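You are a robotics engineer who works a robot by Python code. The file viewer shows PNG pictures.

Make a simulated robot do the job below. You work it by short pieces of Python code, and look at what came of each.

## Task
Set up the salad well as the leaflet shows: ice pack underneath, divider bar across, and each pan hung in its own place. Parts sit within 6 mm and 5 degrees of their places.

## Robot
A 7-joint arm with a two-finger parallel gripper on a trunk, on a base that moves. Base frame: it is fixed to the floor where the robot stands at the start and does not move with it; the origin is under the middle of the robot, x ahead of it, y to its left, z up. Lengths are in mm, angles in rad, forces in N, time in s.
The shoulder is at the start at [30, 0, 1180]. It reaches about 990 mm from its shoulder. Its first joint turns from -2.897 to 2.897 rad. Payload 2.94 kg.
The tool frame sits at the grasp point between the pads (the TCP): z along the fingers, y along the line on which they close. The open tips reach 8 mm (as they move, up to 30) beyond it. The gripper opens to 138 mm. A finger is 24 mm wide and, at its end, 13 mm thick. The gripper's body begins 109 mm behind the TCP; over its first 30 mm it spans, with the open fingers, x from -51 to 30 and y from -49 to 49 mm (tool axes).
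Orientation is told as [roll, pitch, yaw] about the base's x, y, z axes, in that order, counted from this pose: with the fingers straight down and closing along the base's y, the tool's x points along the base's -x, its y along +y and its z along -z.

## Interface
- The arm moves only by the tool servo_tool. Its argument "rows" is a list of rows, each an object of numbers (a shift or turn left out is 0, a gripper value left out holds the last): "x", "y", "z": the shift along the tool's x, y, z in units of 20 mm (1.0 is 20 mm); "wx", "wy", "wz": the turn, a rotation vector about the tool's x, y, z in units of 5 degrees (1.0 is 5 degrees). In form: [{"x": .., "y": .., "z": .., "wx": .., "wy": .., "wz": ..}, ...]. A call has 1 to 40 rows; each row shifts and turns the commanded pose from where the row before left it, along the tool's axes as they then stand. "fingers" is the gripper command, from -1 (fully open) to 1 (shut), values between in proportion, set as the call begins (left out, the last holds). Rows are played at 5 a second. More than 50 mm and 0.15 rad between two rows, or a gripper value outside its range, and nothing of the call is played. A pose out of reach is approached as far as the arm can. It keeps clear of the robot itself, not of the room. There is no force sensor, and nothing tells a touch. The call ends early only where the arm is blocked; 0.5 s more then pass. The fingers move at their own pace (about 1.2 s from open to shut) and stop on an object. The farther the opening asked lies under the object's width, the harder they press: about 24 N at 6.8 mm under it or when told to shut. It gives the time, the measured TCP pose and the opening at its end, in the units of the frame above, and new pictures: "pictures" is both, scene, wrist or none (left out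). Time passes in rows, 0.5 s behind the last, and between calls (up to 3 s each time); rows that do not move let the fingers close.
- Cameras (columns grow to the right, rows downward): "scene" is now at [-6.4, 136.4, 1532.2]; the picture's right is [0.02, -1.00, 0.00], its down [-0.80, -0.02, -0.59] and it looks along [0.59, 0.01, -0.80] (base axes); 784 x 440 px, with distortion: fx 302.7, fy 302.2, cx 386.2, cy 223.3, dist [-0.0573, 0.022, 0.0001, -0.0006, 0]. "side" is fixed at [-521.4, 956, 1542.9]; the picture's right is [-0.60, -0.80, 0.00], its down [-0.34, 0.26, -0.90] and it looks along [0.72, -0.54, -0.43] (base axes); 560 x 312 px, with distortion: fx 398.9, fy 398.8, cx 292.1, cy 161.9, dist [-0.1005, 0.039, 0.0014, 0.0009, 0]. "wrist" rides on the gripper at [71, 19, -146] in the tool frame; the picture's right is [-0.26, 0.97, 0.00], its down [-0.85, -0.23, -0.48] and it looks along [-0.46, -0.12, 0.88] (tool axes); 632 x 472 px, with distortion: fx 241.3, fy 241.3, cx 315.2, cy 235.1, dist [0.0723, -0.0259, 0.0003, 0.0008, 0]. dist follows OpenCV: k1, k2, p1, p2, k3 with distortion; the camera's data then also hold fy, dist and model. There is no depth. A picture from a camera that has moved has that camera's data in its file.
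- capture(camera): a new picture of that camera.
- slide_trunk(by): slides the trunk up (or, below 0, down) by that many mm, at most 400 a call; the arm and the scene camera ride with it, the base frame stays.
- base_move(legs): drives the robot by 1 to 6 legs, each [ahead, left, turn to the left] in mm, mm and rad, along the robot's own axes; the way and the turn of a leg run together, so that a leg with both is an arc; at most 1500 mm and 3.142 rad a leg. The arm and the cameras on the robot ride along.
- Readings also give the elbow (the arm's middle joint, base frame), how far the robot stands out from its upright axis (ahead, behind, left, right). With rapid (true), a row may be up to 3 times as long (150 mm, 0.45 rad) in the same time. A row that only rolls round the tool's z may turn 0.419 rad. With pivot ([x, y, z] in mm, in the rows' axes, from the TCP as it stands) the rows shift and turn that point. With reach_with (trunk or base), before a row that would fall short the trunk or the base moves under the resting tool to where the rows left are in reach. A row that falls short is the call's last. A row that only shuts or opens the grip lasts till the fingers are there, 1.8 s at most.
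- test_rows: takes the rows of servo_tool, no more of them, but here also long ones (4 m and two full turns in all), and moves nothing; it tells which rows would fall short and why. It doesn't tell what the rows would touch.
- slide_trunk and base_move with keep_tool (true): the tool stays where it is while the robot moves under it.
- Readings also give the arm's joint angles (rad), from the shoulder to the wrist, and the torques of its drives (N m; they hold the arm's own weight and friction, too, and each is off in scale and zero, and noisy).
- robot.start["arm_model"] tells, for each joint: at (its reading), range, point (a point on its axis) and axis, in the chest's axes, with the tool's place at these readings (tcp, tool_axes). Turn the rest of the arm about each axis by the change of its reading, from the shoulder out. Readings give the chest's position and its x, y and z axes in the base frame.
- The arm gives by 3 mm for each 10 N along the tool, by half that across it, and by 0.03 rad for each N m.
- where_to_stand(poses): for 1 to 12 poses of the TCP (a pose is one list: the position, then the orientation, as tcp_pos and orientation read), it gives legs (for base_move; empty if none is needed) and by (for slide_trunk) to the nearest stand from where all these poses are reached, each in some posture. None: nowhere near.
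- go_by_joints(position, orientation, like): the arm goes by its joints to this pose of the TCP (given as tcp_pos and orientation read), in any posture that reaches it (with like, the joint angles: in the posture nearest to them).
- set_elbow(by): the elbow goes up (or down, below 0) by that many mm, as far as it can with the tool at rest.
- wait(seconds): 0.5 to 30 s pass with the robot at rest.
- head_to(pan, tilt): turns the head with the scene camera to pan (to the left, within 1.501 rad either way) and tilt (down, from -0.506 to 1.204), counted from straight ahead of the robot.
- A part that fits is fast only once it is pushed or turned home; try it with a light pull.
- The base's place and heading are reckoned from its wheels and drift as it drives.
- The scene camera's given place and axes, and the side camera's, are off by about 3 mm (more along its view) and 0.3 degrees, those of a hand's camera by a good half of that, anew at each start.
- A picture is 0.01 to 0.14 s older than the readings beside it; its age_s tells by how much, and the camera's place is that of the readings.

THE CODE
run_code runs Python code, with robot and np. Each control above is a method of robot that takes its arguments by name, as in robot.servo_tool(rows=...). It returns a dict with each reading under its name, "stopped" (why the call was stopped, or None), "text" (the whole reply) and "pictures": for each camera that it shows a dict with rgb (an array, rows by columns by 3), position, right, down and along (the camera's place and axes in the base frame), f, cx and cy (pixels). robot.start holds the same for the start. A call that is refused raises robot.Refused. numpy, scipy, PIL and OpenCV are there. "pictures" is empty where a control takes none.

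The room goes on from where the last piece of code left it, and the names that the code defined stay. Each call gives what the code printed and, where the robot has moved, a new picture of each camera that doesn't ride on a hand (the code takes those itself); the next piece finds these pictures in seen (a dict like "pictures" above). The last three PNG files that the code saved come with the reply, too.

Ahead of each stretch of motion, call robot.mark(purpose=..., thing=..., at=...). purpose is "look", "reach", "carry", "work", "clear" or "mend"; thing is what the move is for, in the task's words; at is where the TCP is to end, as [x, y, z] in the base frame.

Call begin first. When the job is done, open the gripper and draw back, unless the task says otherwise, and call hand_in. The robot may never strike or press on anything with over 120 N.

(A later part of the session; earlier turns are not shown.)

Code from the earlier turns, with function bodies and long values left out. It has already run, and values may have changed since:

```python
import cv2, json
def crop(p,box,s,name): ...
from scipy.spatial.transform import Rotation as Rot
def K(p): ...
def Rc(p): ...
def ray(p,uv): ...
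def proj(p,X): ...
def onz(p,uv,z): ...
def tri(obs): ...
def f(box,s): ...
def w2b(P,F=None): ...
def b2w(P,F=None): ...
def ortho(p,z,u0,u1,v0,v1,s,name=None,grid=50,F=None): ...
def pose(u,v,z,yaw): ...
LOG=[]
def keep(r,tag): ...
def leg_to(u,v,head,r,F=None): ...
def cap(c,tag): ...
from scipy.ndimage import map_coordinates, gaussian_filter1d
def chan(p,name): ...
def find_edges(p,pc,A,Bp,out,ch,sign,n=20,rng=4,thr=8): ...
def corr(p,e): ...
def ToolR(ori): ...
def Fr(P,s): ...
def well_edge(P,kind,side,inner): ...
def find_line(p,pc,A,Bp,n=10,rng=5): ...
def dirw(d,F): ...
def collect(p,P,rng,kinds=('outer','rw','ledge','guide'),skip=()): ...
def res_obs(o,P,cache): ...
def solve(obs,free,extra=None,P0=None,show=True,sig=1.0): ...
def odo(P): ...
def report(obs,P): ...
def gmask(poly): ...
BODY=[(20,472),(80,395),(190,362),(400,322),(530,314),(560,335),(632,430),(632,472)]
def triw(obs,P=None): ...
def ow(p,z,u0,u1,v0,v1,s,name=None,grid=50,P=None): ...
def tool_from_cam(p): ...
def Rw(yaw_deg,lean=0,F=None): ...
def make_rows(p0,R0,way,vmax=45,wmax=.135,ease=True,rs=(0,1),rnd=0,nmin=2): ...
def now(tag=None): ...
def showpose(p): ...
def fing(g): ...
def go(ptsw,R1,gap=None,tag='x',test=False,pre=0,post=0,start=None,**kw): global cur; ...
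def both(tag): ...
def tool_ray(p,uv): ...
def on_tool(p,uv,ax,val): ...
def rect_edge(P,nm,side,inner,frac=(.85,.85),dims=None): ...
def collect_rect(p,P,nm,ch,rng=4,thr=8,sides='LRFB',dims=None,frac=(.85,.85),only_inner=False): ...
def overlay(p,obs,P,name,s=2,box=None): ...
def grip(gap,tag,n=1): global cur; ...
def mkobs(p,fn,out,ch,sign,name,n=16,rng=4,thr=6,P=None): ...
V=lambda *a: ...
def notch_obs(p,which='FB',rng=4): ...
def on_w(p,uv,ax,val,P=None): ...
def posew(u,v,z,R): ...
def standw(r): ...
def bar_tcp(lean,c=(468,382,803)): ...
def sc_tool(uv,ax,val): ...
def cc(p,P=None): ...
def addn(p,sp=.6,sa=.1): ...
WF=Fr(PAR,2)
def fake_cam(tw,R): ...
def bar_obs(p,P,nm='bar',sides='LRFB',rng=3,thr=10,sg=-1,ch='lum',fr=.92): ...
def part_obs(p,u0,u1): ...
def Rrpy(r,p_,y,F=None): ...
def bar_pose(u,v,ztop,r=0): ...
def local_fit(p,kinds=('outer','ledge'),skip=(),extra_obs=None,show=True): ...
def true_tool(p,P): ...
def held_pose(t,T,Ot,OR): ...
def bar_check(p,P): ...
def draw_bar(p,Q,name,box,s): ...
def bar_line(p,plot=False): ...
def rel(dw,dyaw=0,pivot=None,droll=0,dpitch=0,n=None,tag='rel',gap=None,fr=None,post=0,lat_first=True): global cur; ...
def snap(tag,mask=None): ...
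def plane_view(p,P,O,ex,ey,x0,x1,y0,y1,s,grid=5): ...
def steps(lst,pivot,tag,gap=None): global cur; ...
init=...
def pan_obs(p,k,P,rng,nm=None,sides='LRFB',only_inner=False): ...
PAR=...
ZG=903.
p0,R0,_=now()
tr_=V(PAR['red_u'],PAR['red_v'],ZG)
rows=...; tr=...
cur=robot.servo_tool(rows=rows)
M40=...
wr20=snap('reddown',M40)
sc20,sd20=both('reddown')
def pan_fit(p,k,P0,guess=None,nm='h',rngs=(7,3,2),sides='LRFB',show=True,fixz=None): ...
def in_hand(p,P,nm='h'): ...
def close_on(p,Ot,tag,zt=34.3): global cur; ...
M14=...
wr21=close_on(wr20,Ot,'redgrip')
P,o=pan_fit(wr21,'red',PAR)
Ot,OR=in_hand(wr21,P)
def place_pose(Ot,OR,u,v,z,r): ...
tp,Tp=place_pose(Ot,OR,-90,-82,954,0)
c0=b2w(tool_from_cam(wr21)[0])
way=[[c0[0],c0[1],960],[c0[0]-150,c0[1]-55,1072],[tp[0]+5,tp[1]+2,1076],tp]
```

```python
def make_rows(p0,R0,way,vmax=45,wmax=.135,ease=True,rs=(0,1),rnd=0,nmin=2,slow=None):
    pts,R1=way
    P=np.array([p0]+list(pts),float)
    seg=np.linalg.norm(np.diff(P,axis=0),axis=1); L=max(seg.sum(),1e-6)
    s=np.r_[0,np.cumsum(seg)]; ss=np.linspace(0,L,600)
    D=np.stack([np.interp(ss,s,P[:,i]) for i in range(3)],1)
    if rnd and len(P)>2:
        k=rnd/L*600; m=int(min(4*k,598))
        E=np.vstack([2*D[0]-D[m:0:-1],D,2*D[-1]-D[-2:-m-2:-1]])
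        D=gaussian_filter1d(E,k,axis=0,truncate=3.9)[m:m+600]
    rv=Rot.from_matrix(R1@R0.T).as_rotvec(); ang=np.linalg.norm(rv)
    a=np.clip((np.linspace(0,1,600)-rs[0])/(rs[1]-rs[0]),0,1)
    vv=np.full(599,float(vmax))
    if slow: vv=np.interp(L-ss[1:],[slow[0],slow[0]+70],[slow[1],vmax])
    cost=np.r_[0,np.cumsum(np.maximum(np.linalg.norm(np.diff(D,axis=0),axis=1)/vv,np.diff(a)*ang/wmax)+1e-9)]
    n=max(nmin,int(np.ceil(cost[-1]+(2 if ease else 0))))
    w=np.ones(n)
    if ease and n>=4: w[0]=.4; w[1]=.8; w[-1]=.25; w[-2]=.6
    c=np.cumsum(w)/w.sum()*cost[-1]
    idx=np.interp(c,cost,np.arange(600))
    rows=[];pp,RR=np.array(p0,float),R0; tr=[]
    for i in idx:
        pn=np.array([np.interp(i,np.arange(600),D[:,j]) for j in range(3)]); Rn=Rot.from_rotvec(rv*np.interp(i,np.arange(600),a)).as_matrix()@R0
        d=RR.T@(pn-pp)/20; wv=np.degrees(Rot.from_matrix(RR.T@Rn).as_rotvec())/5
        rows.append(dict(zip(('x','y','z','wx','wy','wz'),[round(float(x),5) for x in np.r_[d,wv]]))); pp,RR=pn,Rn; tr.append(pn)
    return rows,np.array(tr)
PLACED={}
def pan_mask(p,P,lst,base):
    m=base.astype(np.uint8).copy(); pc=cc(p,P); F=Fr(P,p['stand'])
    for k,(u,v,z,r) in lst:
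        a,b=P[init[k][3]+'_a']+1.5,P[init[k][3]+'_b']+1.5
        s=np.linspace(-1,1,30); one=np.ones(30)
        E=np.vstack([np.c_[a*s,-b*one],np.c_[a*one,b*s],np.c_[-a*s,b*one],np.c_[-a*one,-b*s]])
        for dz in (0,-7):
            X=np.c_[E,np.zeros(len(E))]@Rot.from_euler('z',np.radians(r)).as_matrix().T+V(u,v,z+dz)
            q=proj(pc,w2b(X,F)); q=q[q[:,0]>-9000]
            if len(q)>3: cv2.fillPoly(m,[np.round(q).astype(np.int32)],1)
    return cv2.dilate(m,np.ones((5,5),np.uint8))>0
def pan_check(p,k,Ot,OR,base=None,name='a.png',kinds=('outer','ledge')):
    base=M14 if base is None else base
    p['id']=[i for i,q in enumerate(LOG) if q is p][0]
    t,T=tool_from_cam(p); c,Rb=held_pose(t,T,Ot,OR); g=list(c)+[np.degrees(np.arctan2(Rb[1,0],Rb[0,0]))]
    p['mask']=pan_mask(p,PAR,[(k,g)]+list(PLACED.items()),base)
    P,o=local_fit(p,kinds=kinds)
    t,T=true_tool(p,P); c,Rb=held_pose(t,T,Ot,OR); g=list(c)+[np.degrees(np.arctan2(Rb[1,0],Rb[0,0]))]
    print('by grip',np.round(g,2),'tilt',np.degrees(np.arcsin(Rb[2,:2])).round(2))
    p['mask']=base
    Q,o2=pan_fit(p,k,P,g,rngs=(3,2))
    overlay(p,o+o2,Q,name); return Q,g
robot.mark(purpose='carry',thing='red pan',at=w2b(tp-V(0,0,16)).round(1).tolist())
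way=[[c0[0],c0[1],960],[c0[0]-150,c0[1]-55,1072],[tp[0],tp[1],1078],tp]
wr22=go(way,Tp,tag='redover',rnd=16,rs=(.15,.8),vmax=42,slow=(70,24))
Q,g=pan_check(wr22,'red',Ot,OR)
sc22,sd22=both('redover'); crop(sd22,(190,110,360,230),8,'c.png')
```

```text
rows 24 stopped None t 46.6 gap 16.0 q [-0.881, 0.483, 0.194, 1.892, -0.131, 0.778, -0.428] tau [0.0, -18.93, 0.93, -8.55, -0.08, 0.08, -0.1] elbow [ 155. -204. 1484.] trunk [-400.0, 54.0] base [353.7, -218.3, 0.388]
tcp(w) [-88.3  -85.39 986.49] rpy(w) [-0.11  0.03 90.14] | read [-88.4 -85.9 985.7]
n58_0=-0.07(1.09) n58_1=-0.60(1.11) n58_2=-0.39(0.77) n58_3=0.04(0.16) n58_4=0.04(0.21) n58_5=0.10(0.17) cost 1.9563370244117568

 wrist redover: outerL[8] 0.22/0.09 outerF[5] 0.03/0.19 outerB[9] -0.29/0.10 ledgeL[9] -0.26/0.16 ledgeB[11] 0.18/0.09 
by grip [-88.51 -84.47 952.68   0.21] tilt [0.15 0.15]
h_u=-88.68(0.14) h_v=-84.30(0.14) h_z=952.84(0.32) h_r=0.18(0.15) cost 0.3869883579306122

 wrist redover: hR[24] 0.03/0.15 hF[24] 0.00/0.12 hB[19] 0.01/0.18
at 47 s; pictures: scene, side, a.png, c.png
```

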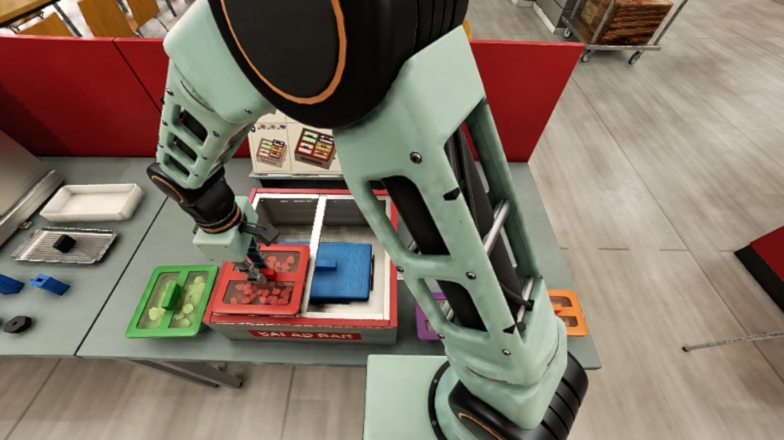

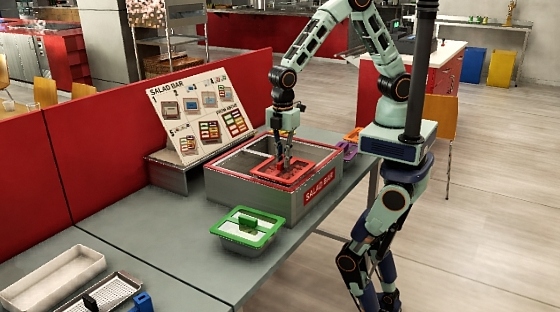

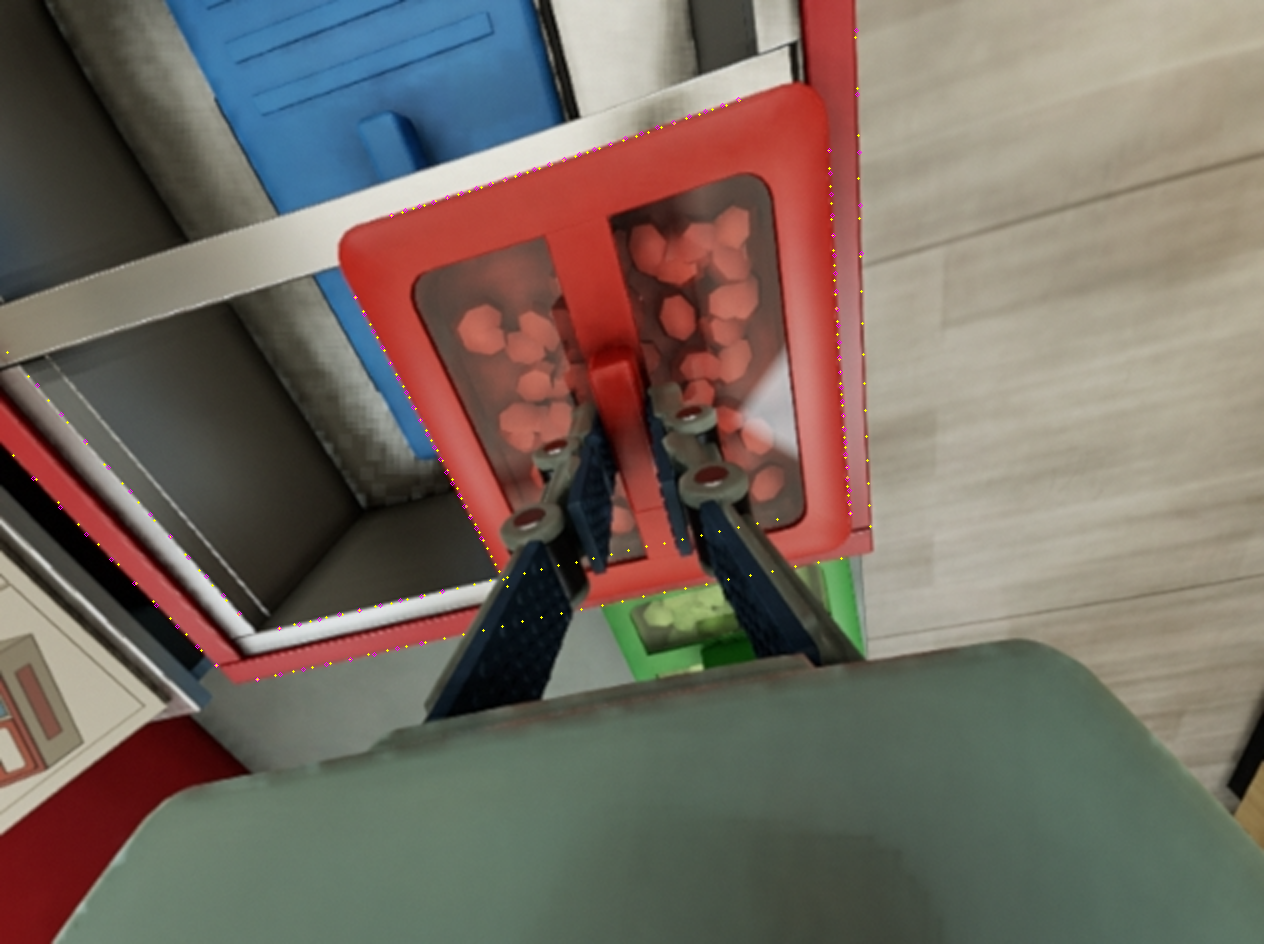

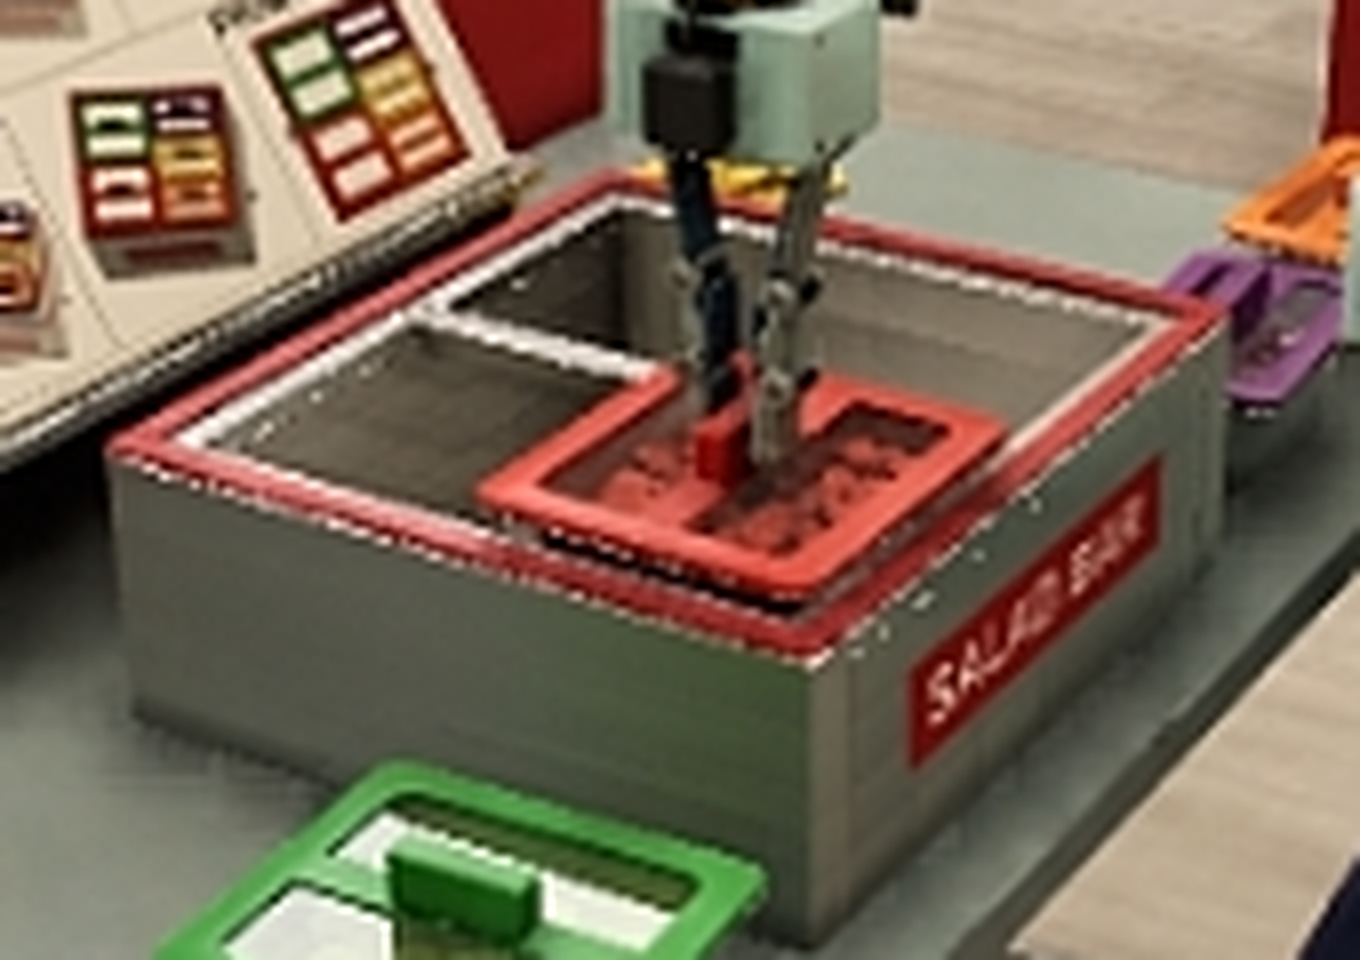

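```python
wr23=steps([(-.7,1.8,-4,-.05),(-.7,1.8,-9,-.05),(-.7,1.8,-13,-.05),(-.7,1.8,-15.5,-.05)],Ot,'redseat')
Q,g=pan_check(wr23,'red',Ot,OR)
sc23,sd23=both('redseat'); crop(sd23,(190,110,360,230),8,'c.png'); crop(sc23,(195,220,345,345),8,'b.png')
```

```text
rows 4 stopped None t 47.6 gap 16.0 tau [-0.17, -16.54, 0.03, -6.7, -0.35, 0.05, -0.03]
tcp(w) [-89.31 -84.18 973.01] rpy(w) [-0.04  0.   90.19] | read [-89.9 -84.  972.5]
n61_0=-0.33(0.95) n61_1=0.60(0.83) n61_2=-0.39(0.58) n61_3=0.01(0.16) n61_4=0.06(0.17) n61_5=0.19(0.11) cost 2.5128309171903855

 wrist redseat: outerL[12] 0.26/0.12 outerF[11] 0.00/0.25 outerB[8] -0.27/0.06 ledgeL[9] -0.21/0.13 ledgeB[10] 0.16/0.07 
by grip [-90.61 -82.85 939.81   0.19] tilt [0.08 0.03]
h_u=-90.71(0.12) h_v=-83.07(0.18) h_z=939.77(0.27) h_r=0.25(0.17) cost 2.0641855198571744

 wrist redseat: hL[7] 0.21/0.08 hR[24] 0.05/0.10 hF[24] -0.32/0.24 hB[19] -0.21/0.34
at 48 s; pictures: scene, side, a.png, c.png, b.png
```

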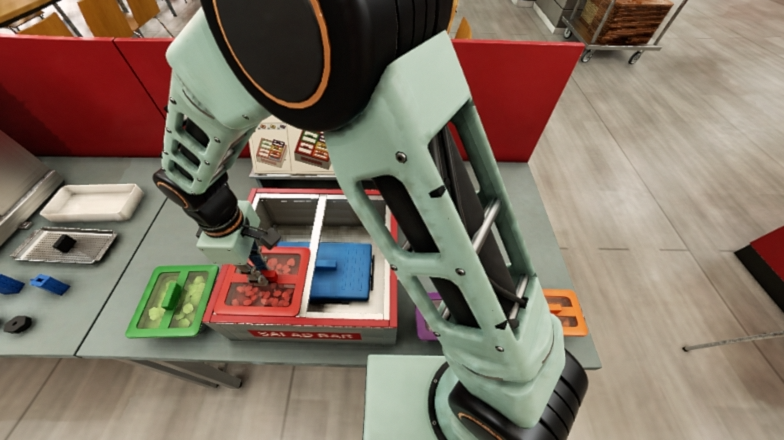

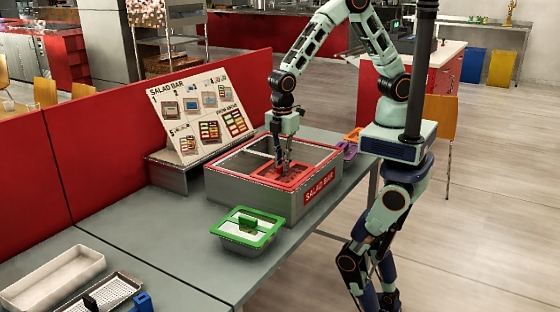

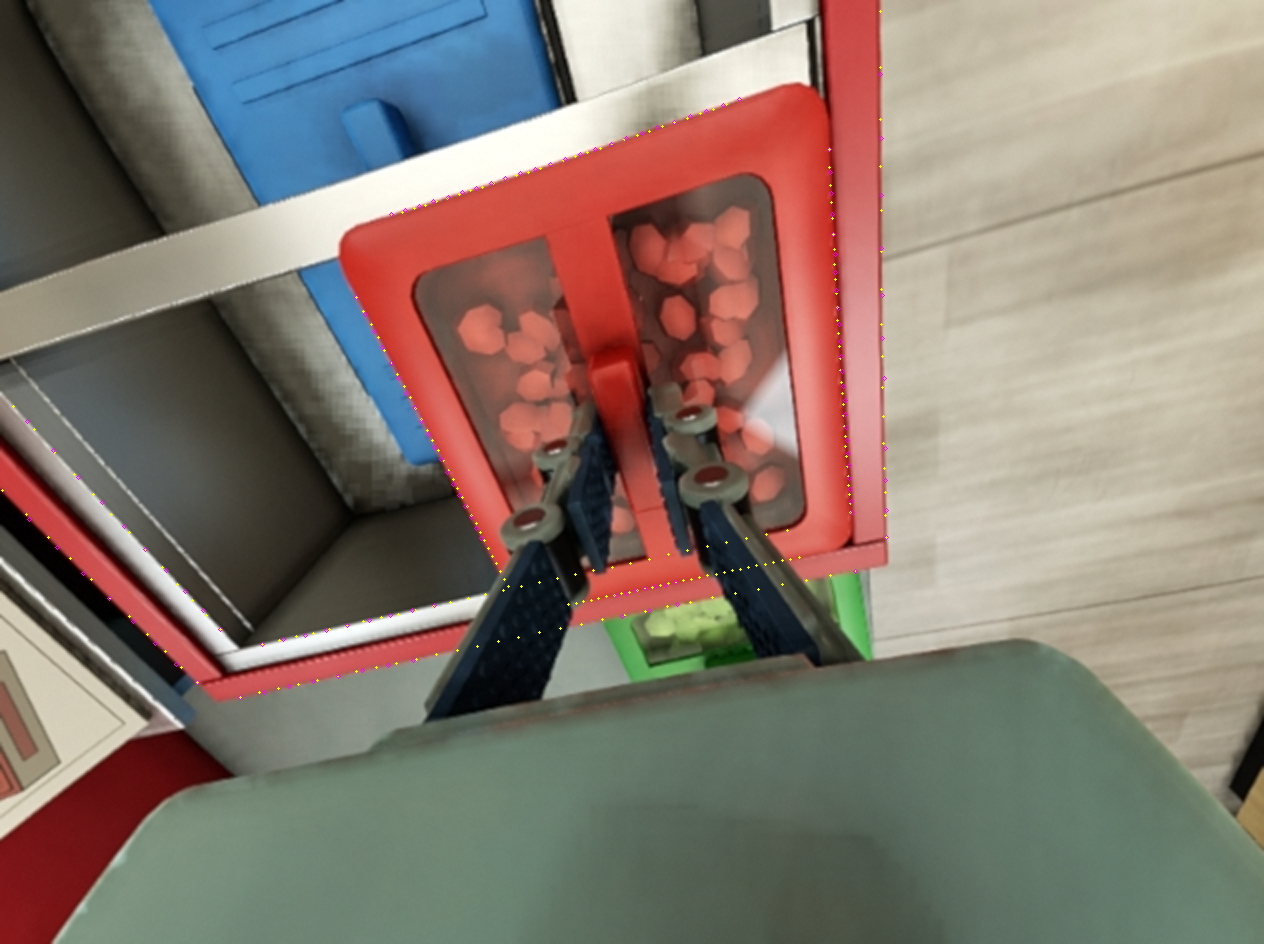

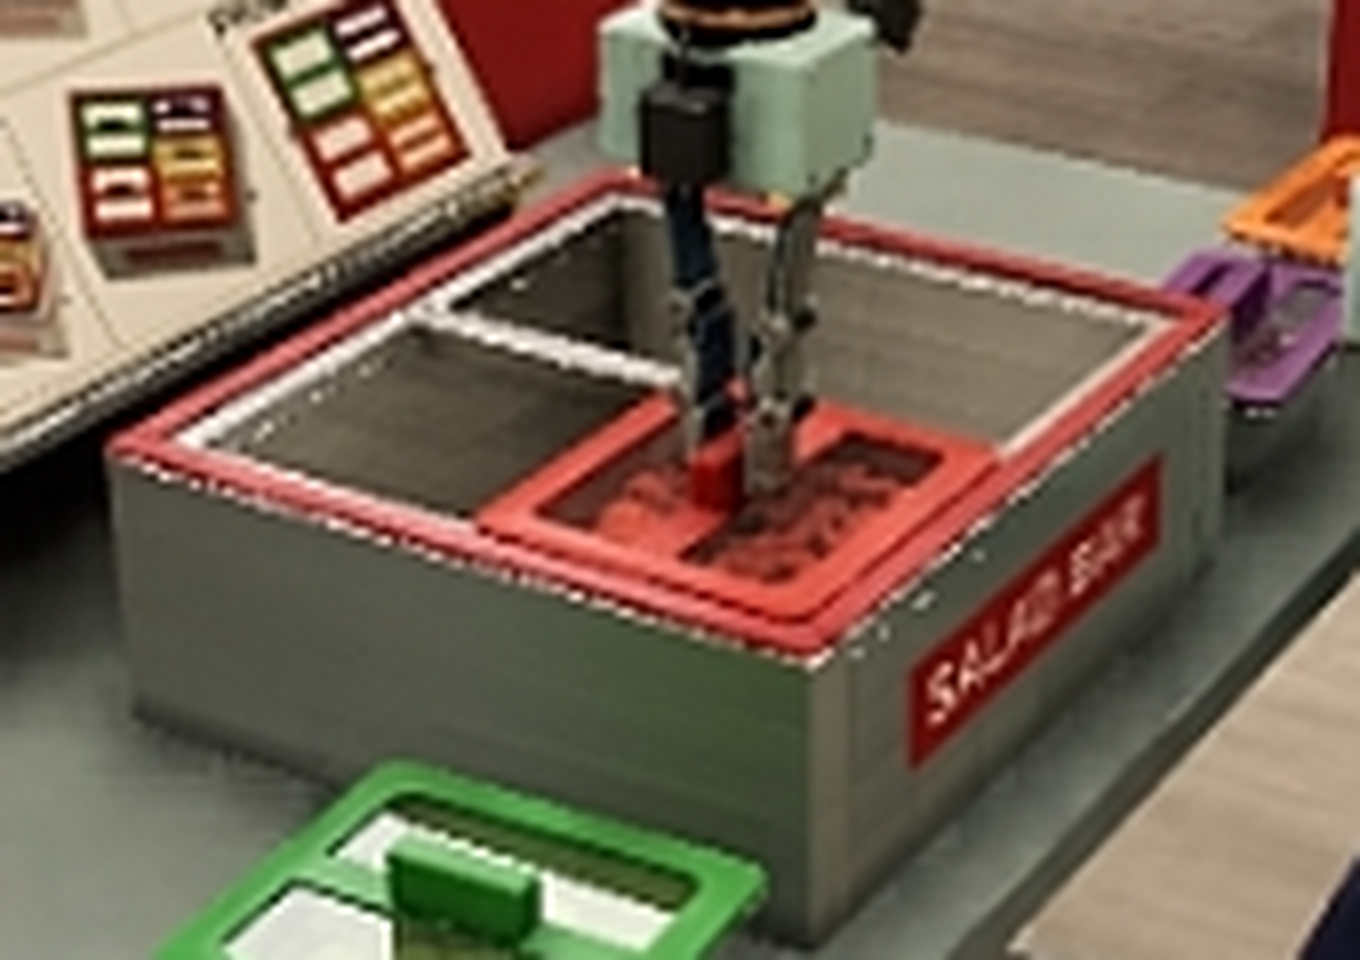

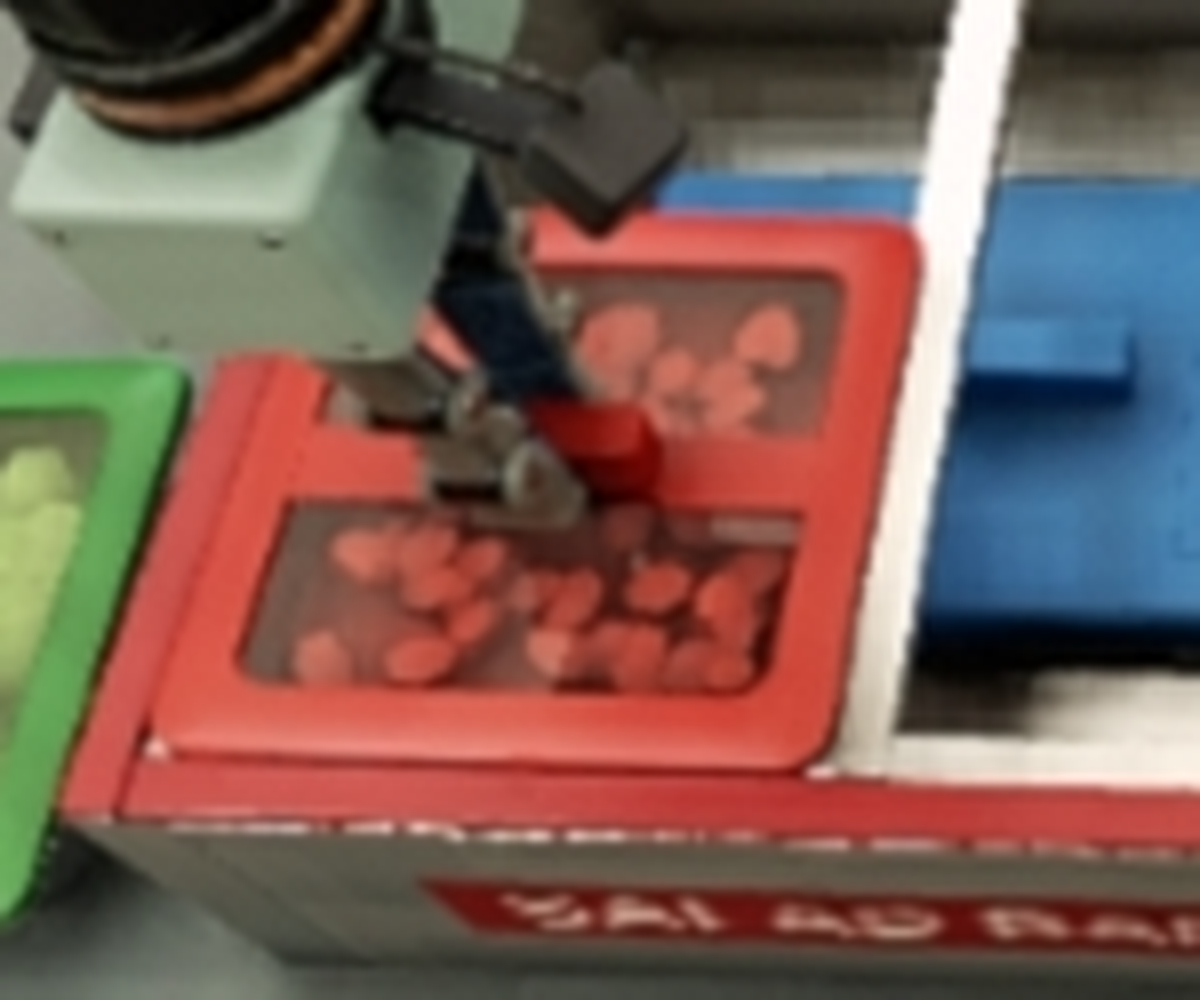

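```python
PLACED['red']=[Q['h_u'],Q['h_v'],Q['h_z'],Q['h_r']]
ZSEAT=939.8
def release(thing,to):
    global cur
    robot.mark(purpose='clear',thing=thing,at=w2b(to).round(1).tolist())
    cur=robot.servo_tool(rows=[{'z':-1.2/20}],fingers=fing(40)); print('released',cur['finger_gap'],cur['time_s'])
bw=b2w(list(cur['chest position'][:2])+[0]); print(bw,b2w(list(cur['robot x, y, heading'][:2])+[0]))
S3=V(200,-430,0); shift=S3-bw*V(1,1,0)
up=V(PAR['green_u'],PAR['green_v'],1030)-shift
release('red pan',up)
wr24=go([[-89.5,-84,1028],up],Rw(PAR['green_r']-90),tag='redup',rnd=15,rs=(.17,1),wmax=.148)
wr24['mask']=M40
crop(wr24,(0,0,632,472),2,'a.png')
```

```text
[ 310.83207834 -351.68708638    0.        ] [ 314.13496435 -357.89199927    0.        ]
released 39.8 48.3
rows 13 stopped None t 51.4 gap 39.8 q [-1.141, 0.754, -0.14, 1.265, 0.11, 1.129, 0.935] tau [0.21, -20.64, -0.75, -7.37, -0.07, -0.03, -0.12] elbow [  66. -205. 1419.] trunk [-400.0, 54.0] base [353.7, -218.3, 0.388]
tcp(w) [-213.22  -29.14 1029.49] rpy(w) [0.19 0.2  3.25] | read [-212.2  -27.8 1029.6]
at 51 s; pictures: scene, side, a.png
```

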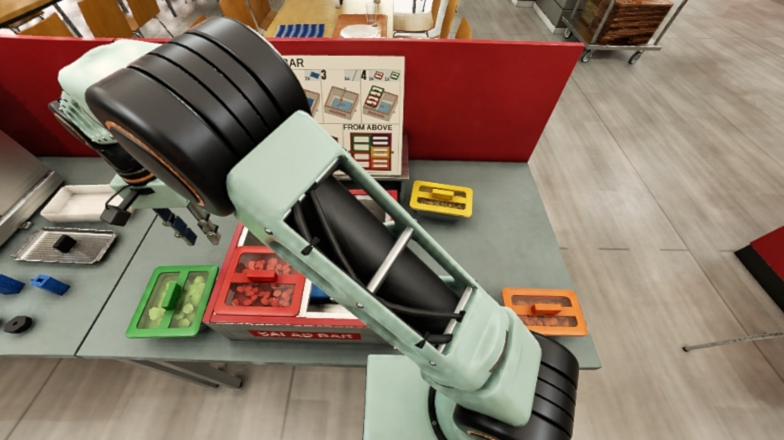

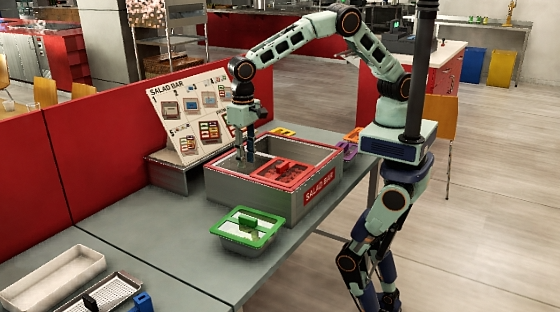

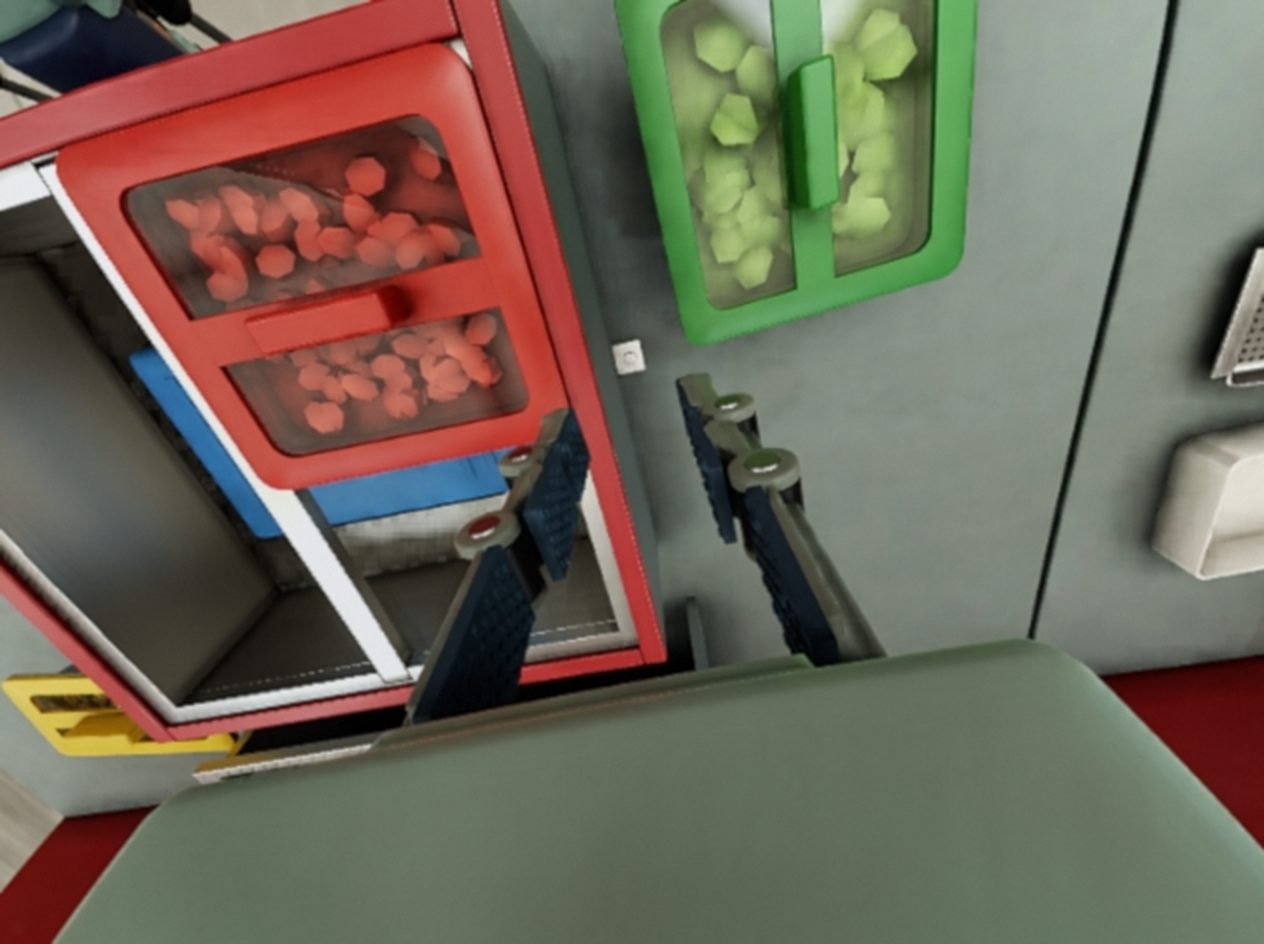

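```python
hd=cur['robot x, y, heading'][2]; d=dirw(shift,WF)
leg=[float(d[0]*np.cos(hd)+d[1]*np.sin(hd)),float(-d[0]*np.sin(hd)+d[1]*np.cos(hd)),0.]; print(leg)
robot.mark(purpose='reach',thing='green pan',at=w2b([PAR['green_u'],PAR['green_v'],902]).round(1).tolist())
cur=robot.base_move(legs=[leg]); print(cur['text'])
STAND=3
PAR.update(o3x=PAR['o2x'],o3y=PAR['o2y'],t3=PAR['t2'])
wr25=snap('s3',M40); sc25,sd25=both('s3')
wr25['mask']=pan_mask(wr25,PAR,list(PLACED.items()),M40)
for rng in (8,3,2):
    o=collect(wr25,PAR,rng,kinds=('outer','ledge'))
    PAR=solve(o,['o3x','o3y','t3'],show=rng==2)
report(o,PAR); WF=Fr(PAR,3); showpose(wr25)
wr25['mask']=M40
P,o2=pan_fit(wr25,'green',PAR); in_hand(wr25,P)
overlay(wr25,o+o2,P,'a.png')
```

```text
[-78.19141694027074, 110.91782699492936, 0.0]
time_s: 53.2
tcp_pos: [347.3, 465.4, 1029.0]
orientation: [0.003, 0.003, 0.444]
finger_gap: 39.8
joint angles: [-1.14, 0.752, -0.14, 1.269, 0.108, 1.126, 0.934]
joint torques: [-0.12, -20.32, -1.05, -7.53, -0.06, 0.06, -0.07]
elbow: [289.1, 140.0, 1420.3]
trunk travel left (down, up): [-401.0, 53.0]
robot x, y, heading: [247.0, -143.3, 0.385]
stands out: [376.0, 283.0, 573.0, 283.0]
chest position: [243.2, -141.7, 1180.2]
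chest axes: [[0.9266, 0.3761, 0.0001], [-0.3761, 0.9266, -0.0002], [-0.0002, 0.0002, 1.0]]
head pan, tilt: [0.019, 0.935]
tcp(w) [-321.63 -105.34 1029.33] rpy(w) [0.3  0.14 3.18] | read [-321.4 -105.8 1029. ]
o3x=566.40(0.26) o3y=208.34(0.45) t3=22.07(0.15) cost 5.918054083408272

 wrist s3: outerL[9] 0.02/0.20 outerF[10] 0.09/0.17 ledgeR[9] 1.58/0.04 ledgeB[5] 0.30/0.01 
tcp(w) [-320.73 -105.97 1029.33] rpy(w) [0.3  0.14 3.28] | read [-320.5 -106.5 1029. ]
h_u=-322.38(0.23) h_v=-107.05(0.20) h_z=867.69(0.61) h_r=93.51(0.26) cost 0.18132222225651654

 wrist s3: hL[24] 0.02/0.06 hR[11] 0.06/0.04 hF[17] -0.03/0.06 hB[23] -0.04/0.09 
in hand [  0.59   0.86 161.65] turn 179.78
at 53 s; pictures: scene, side, a.png
```

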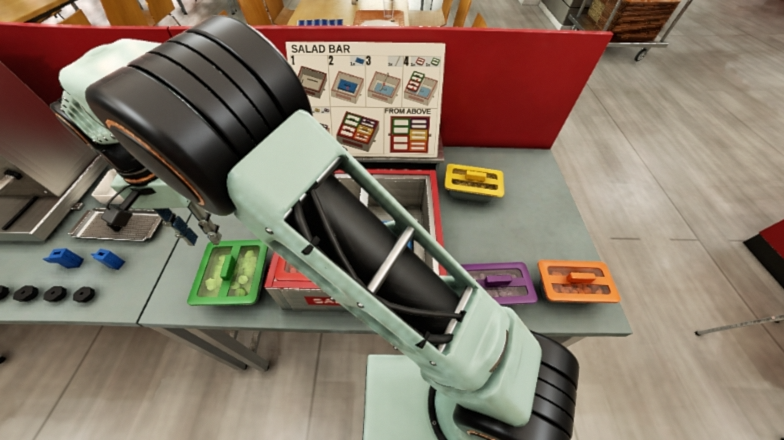

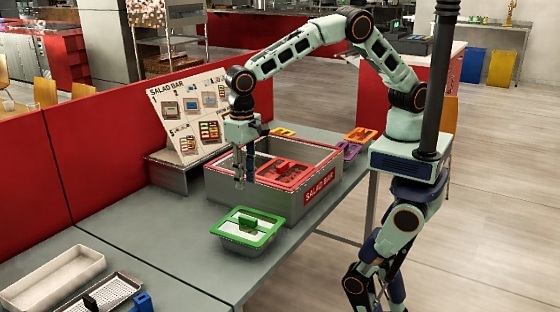

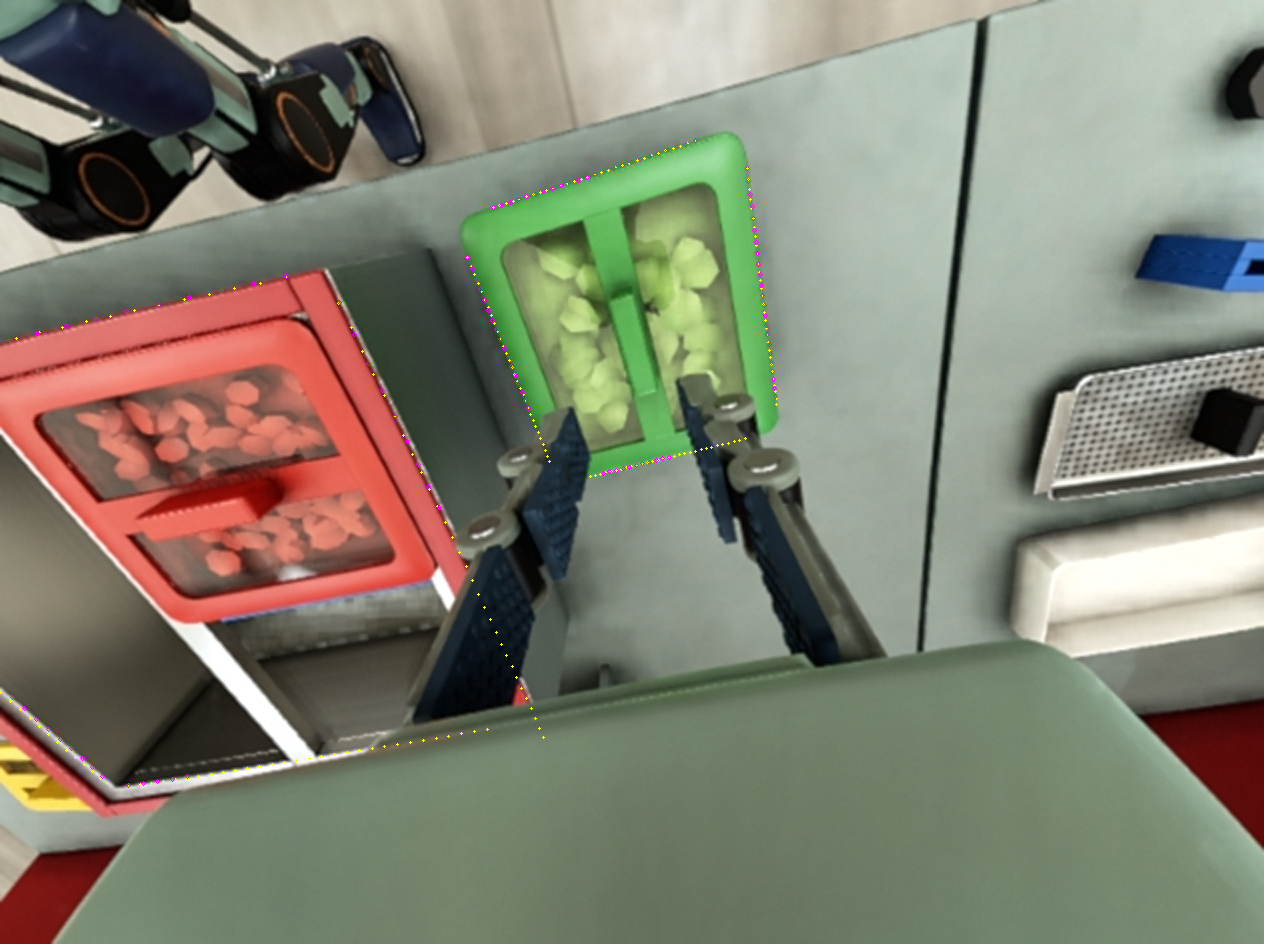

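```python
def grasp_pose(u,v,z,r):
    """r: direction of the tool's x against u (deg)"""
    T=Rw(90+r); return b2w(w2b([u,v,z])-T@V(0,-.8,34.3)),T
tg,Tg=grasp_pose(P['h_u'],P['h_v'],P['h_z'],P['h_r']-180)
robot.mark(purpose='reach',thing='green pan',at=w2b(tg).round(1).tolist())
wr26=go([tg],Tg,tag='greendown',vmax=36); wr26['mask']=M40
gg=[P['h_u'],P['h_v'],P['h_z'],P['h_r']-180]
P,o=pan_fit(wr26,'green',PAR,gg); Ot,OR=in_hand(wr26,P)
assert abs(Ot[1])<5 and 30<Ot[2]<39
wr27=close_on(wr26,Ot,'greengrip')
P,o=pan_fit(wr27,'green',PAR,gg); Ot,OR=in_hand(wr27,P); overlay(wr27,o,P,'a.png')
tp,Tp=place_pose(Ot,OR,-89.5,81.3,955,0); print(tp)
c0=b2w(tool_from_cam(wr27)[0])
way=[[c0[0],c0[1],1092],[tp[0],tp[1],1098],tp]
go(way,Tp,test=True,rnd=18,rs=(.28,.78),vmax=42,slow=(70,24),wmax=.148)
```

```text
rows 6 stopped None t 54.7 gap 39.8 q [-1.129, 0.934, -0.113, 1.328, 0.122, 0.887, 0.927] tau [-0.15, -21.1, -0.93, -6.92, 0.01, -0.04, -0.1] elbow [ -74. -266. 1368.] trunk [-401.0, 53.0] base [246.6, -143.0, 0.385]
tcp(w) [-322.78 -107.38  901.23] rpy(w) [0.2  0.09 3.31] | read [-322.2 -108.3  900.8]
h_u=-322.80(0.14) h_v=-106.60(0.12) h_z=867.32(0.24) h_r=-86.45(0.15) cost 0.20859360584738443

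 wrist greendown: hL[15] 0.06/0.04 hR[24] 0.03/0.08 hF[24] -0.04/0.09 hB[15] -0.03/0.04 
in hand [-0.83 -0.14 33.91] turn -0.24
stopped None t 55.8 gap 15.9 tau [0.46, -22.52, -0.81, -7.73, 0.07, 0.16, -0.14]
tcp(w) [-324.43 -106.78  901.43] rpy(w) [0.16 0.09 3.28] | read [-323.3 -108.   900.7]
h_u=-323.39(0.14) h_v=-106.04(0.12) h_z=867.96(0.24) h_r=-86.50(0.15) cost 0.3073183415547636

 wrist greengrip: hL[7] 0.09/0.04 hR[24] 0.03/0.07 hF[24] -0.06/0.08 hB[19] -0.08/0.05 
in hand [-0.73 -1.17 33.47] turn -0.21
[-88.8304253   80.22196812 988.47546948]
21 every row is in reach
[[-324.0, -107.0, 918.0], [-324.0, -107.0, 951.0], [-324.0, -107.0, 992.0], [-324.0, -107.0, 1034.0], [-323.0, -106.0, 1073.0], [-313.0, -98.0, 1089.0], [-293.0, -82.0, 1093.0], [-270.0, -64.0, 1093.0], [-247.0, -46.0, 1094.0], [-225.0, -28.0, 1095.0], [-202.0, -10.0, 1095.0], [-179.0, 8.0, 1096.0], [-156.0, 27.0, 1096.0], [-134.0, 45.0, 1097.0], [-111.0, 62.0, 1097.0], [-91.0, 79.0, 1082.0], [-89.0, 80.0, 1056.0], [-89.0, 80.0, 1032.0], [-89.0, 80.0, 1009.0], [-89.0, 80.0, 994.0], [-89.0, 80.0, 988.0]]
at 56 s; pictures: scene, side, a.png
```

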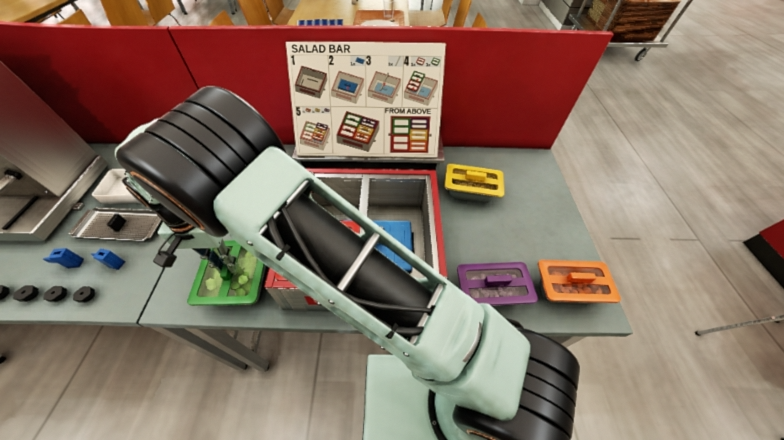

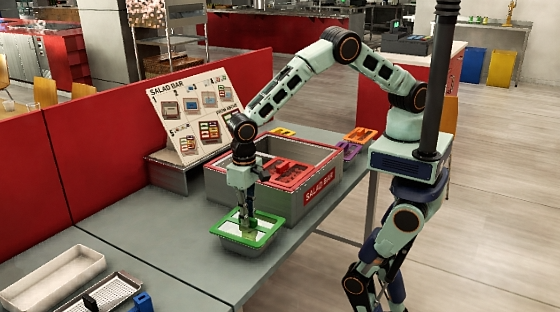

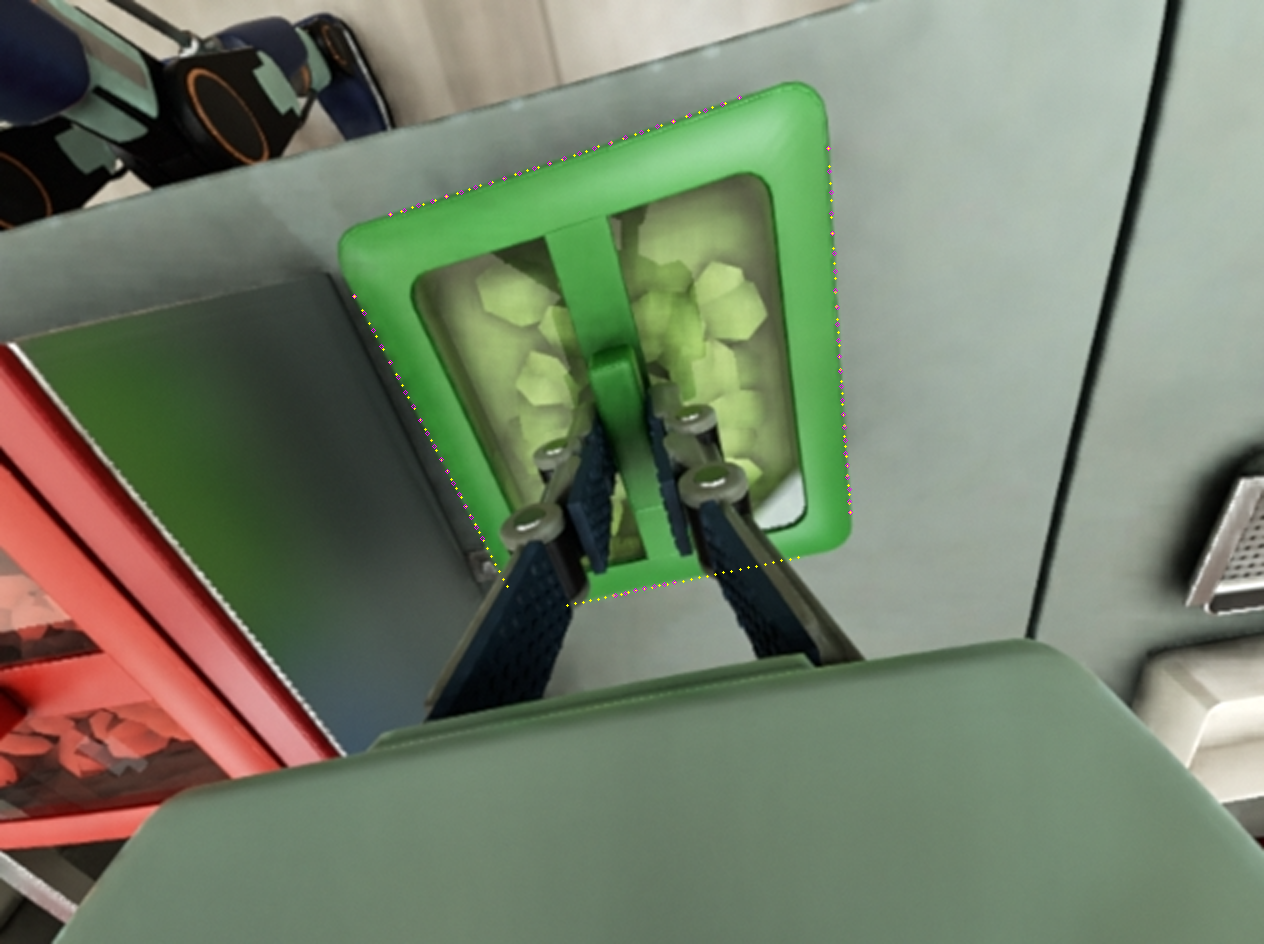

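```python
robot.mark(purpose='carry',thing='green pan',at=w2b(tp-V(0,0,15)).round(1).tolist())
wr28=go(way,Tp,tag='greenover',rnd=18,rs=(.28,.78),vmax=42,slow=(70,24),wmax=.148)
Q,g=pan_check(wr28,'green',Ot,OR)
sc28,sd28=both('greenover'); crop(sd28,(190,110,360,230),8,'c.png')
```

```text
rows 21 stopped None t 60.4 gap 15.9 q [-0.489, 0.698, 0.089, 1.487, -0.079, 0.96, -0.96] tau [-0.55, -21.51, 0.45, -8.21, -0.13, 0.02, -0.03] elbow [  80. -177. 1436.] trunk [-401.0, 53.0] base [246.6, -143.0, 0.385]
tcp(w) [-88.75  79.51 990.41] rpy(w) [-0.06  0.41 89.53] | read [-89.4  81.2 988.8]
n70_0=-0.34(1.09) n70_1=0.14(1.06) n70_2=0.34(2.11) n70_3=0.01(0.21) n70_4=0.02(0.21) n70_5=0.08(0.15) cost 0.3493393941036887

 wrist greenover: outerL[11] 0.00/0.12 outerB[13] -0.03/0.09 ledgeB[4] 0.05/0.15 
by grip [-89.41  81.04 956.7   -0.32] tilt [0.31 0.17]
h_u=-89.46(0.13) h_v=81.06(0.16) h_z=956.80(0.33) h_r=-0.40(0.16) cost 3.4693166309279446

 wrist greenover: hL[7] 0.78/0.05 hR[24] 0.12/0.09 hF[24] -0.17/0.14 hB[19] -0.23/0.22
at 60 s; pictures: scene, side, a.png, c.png
```

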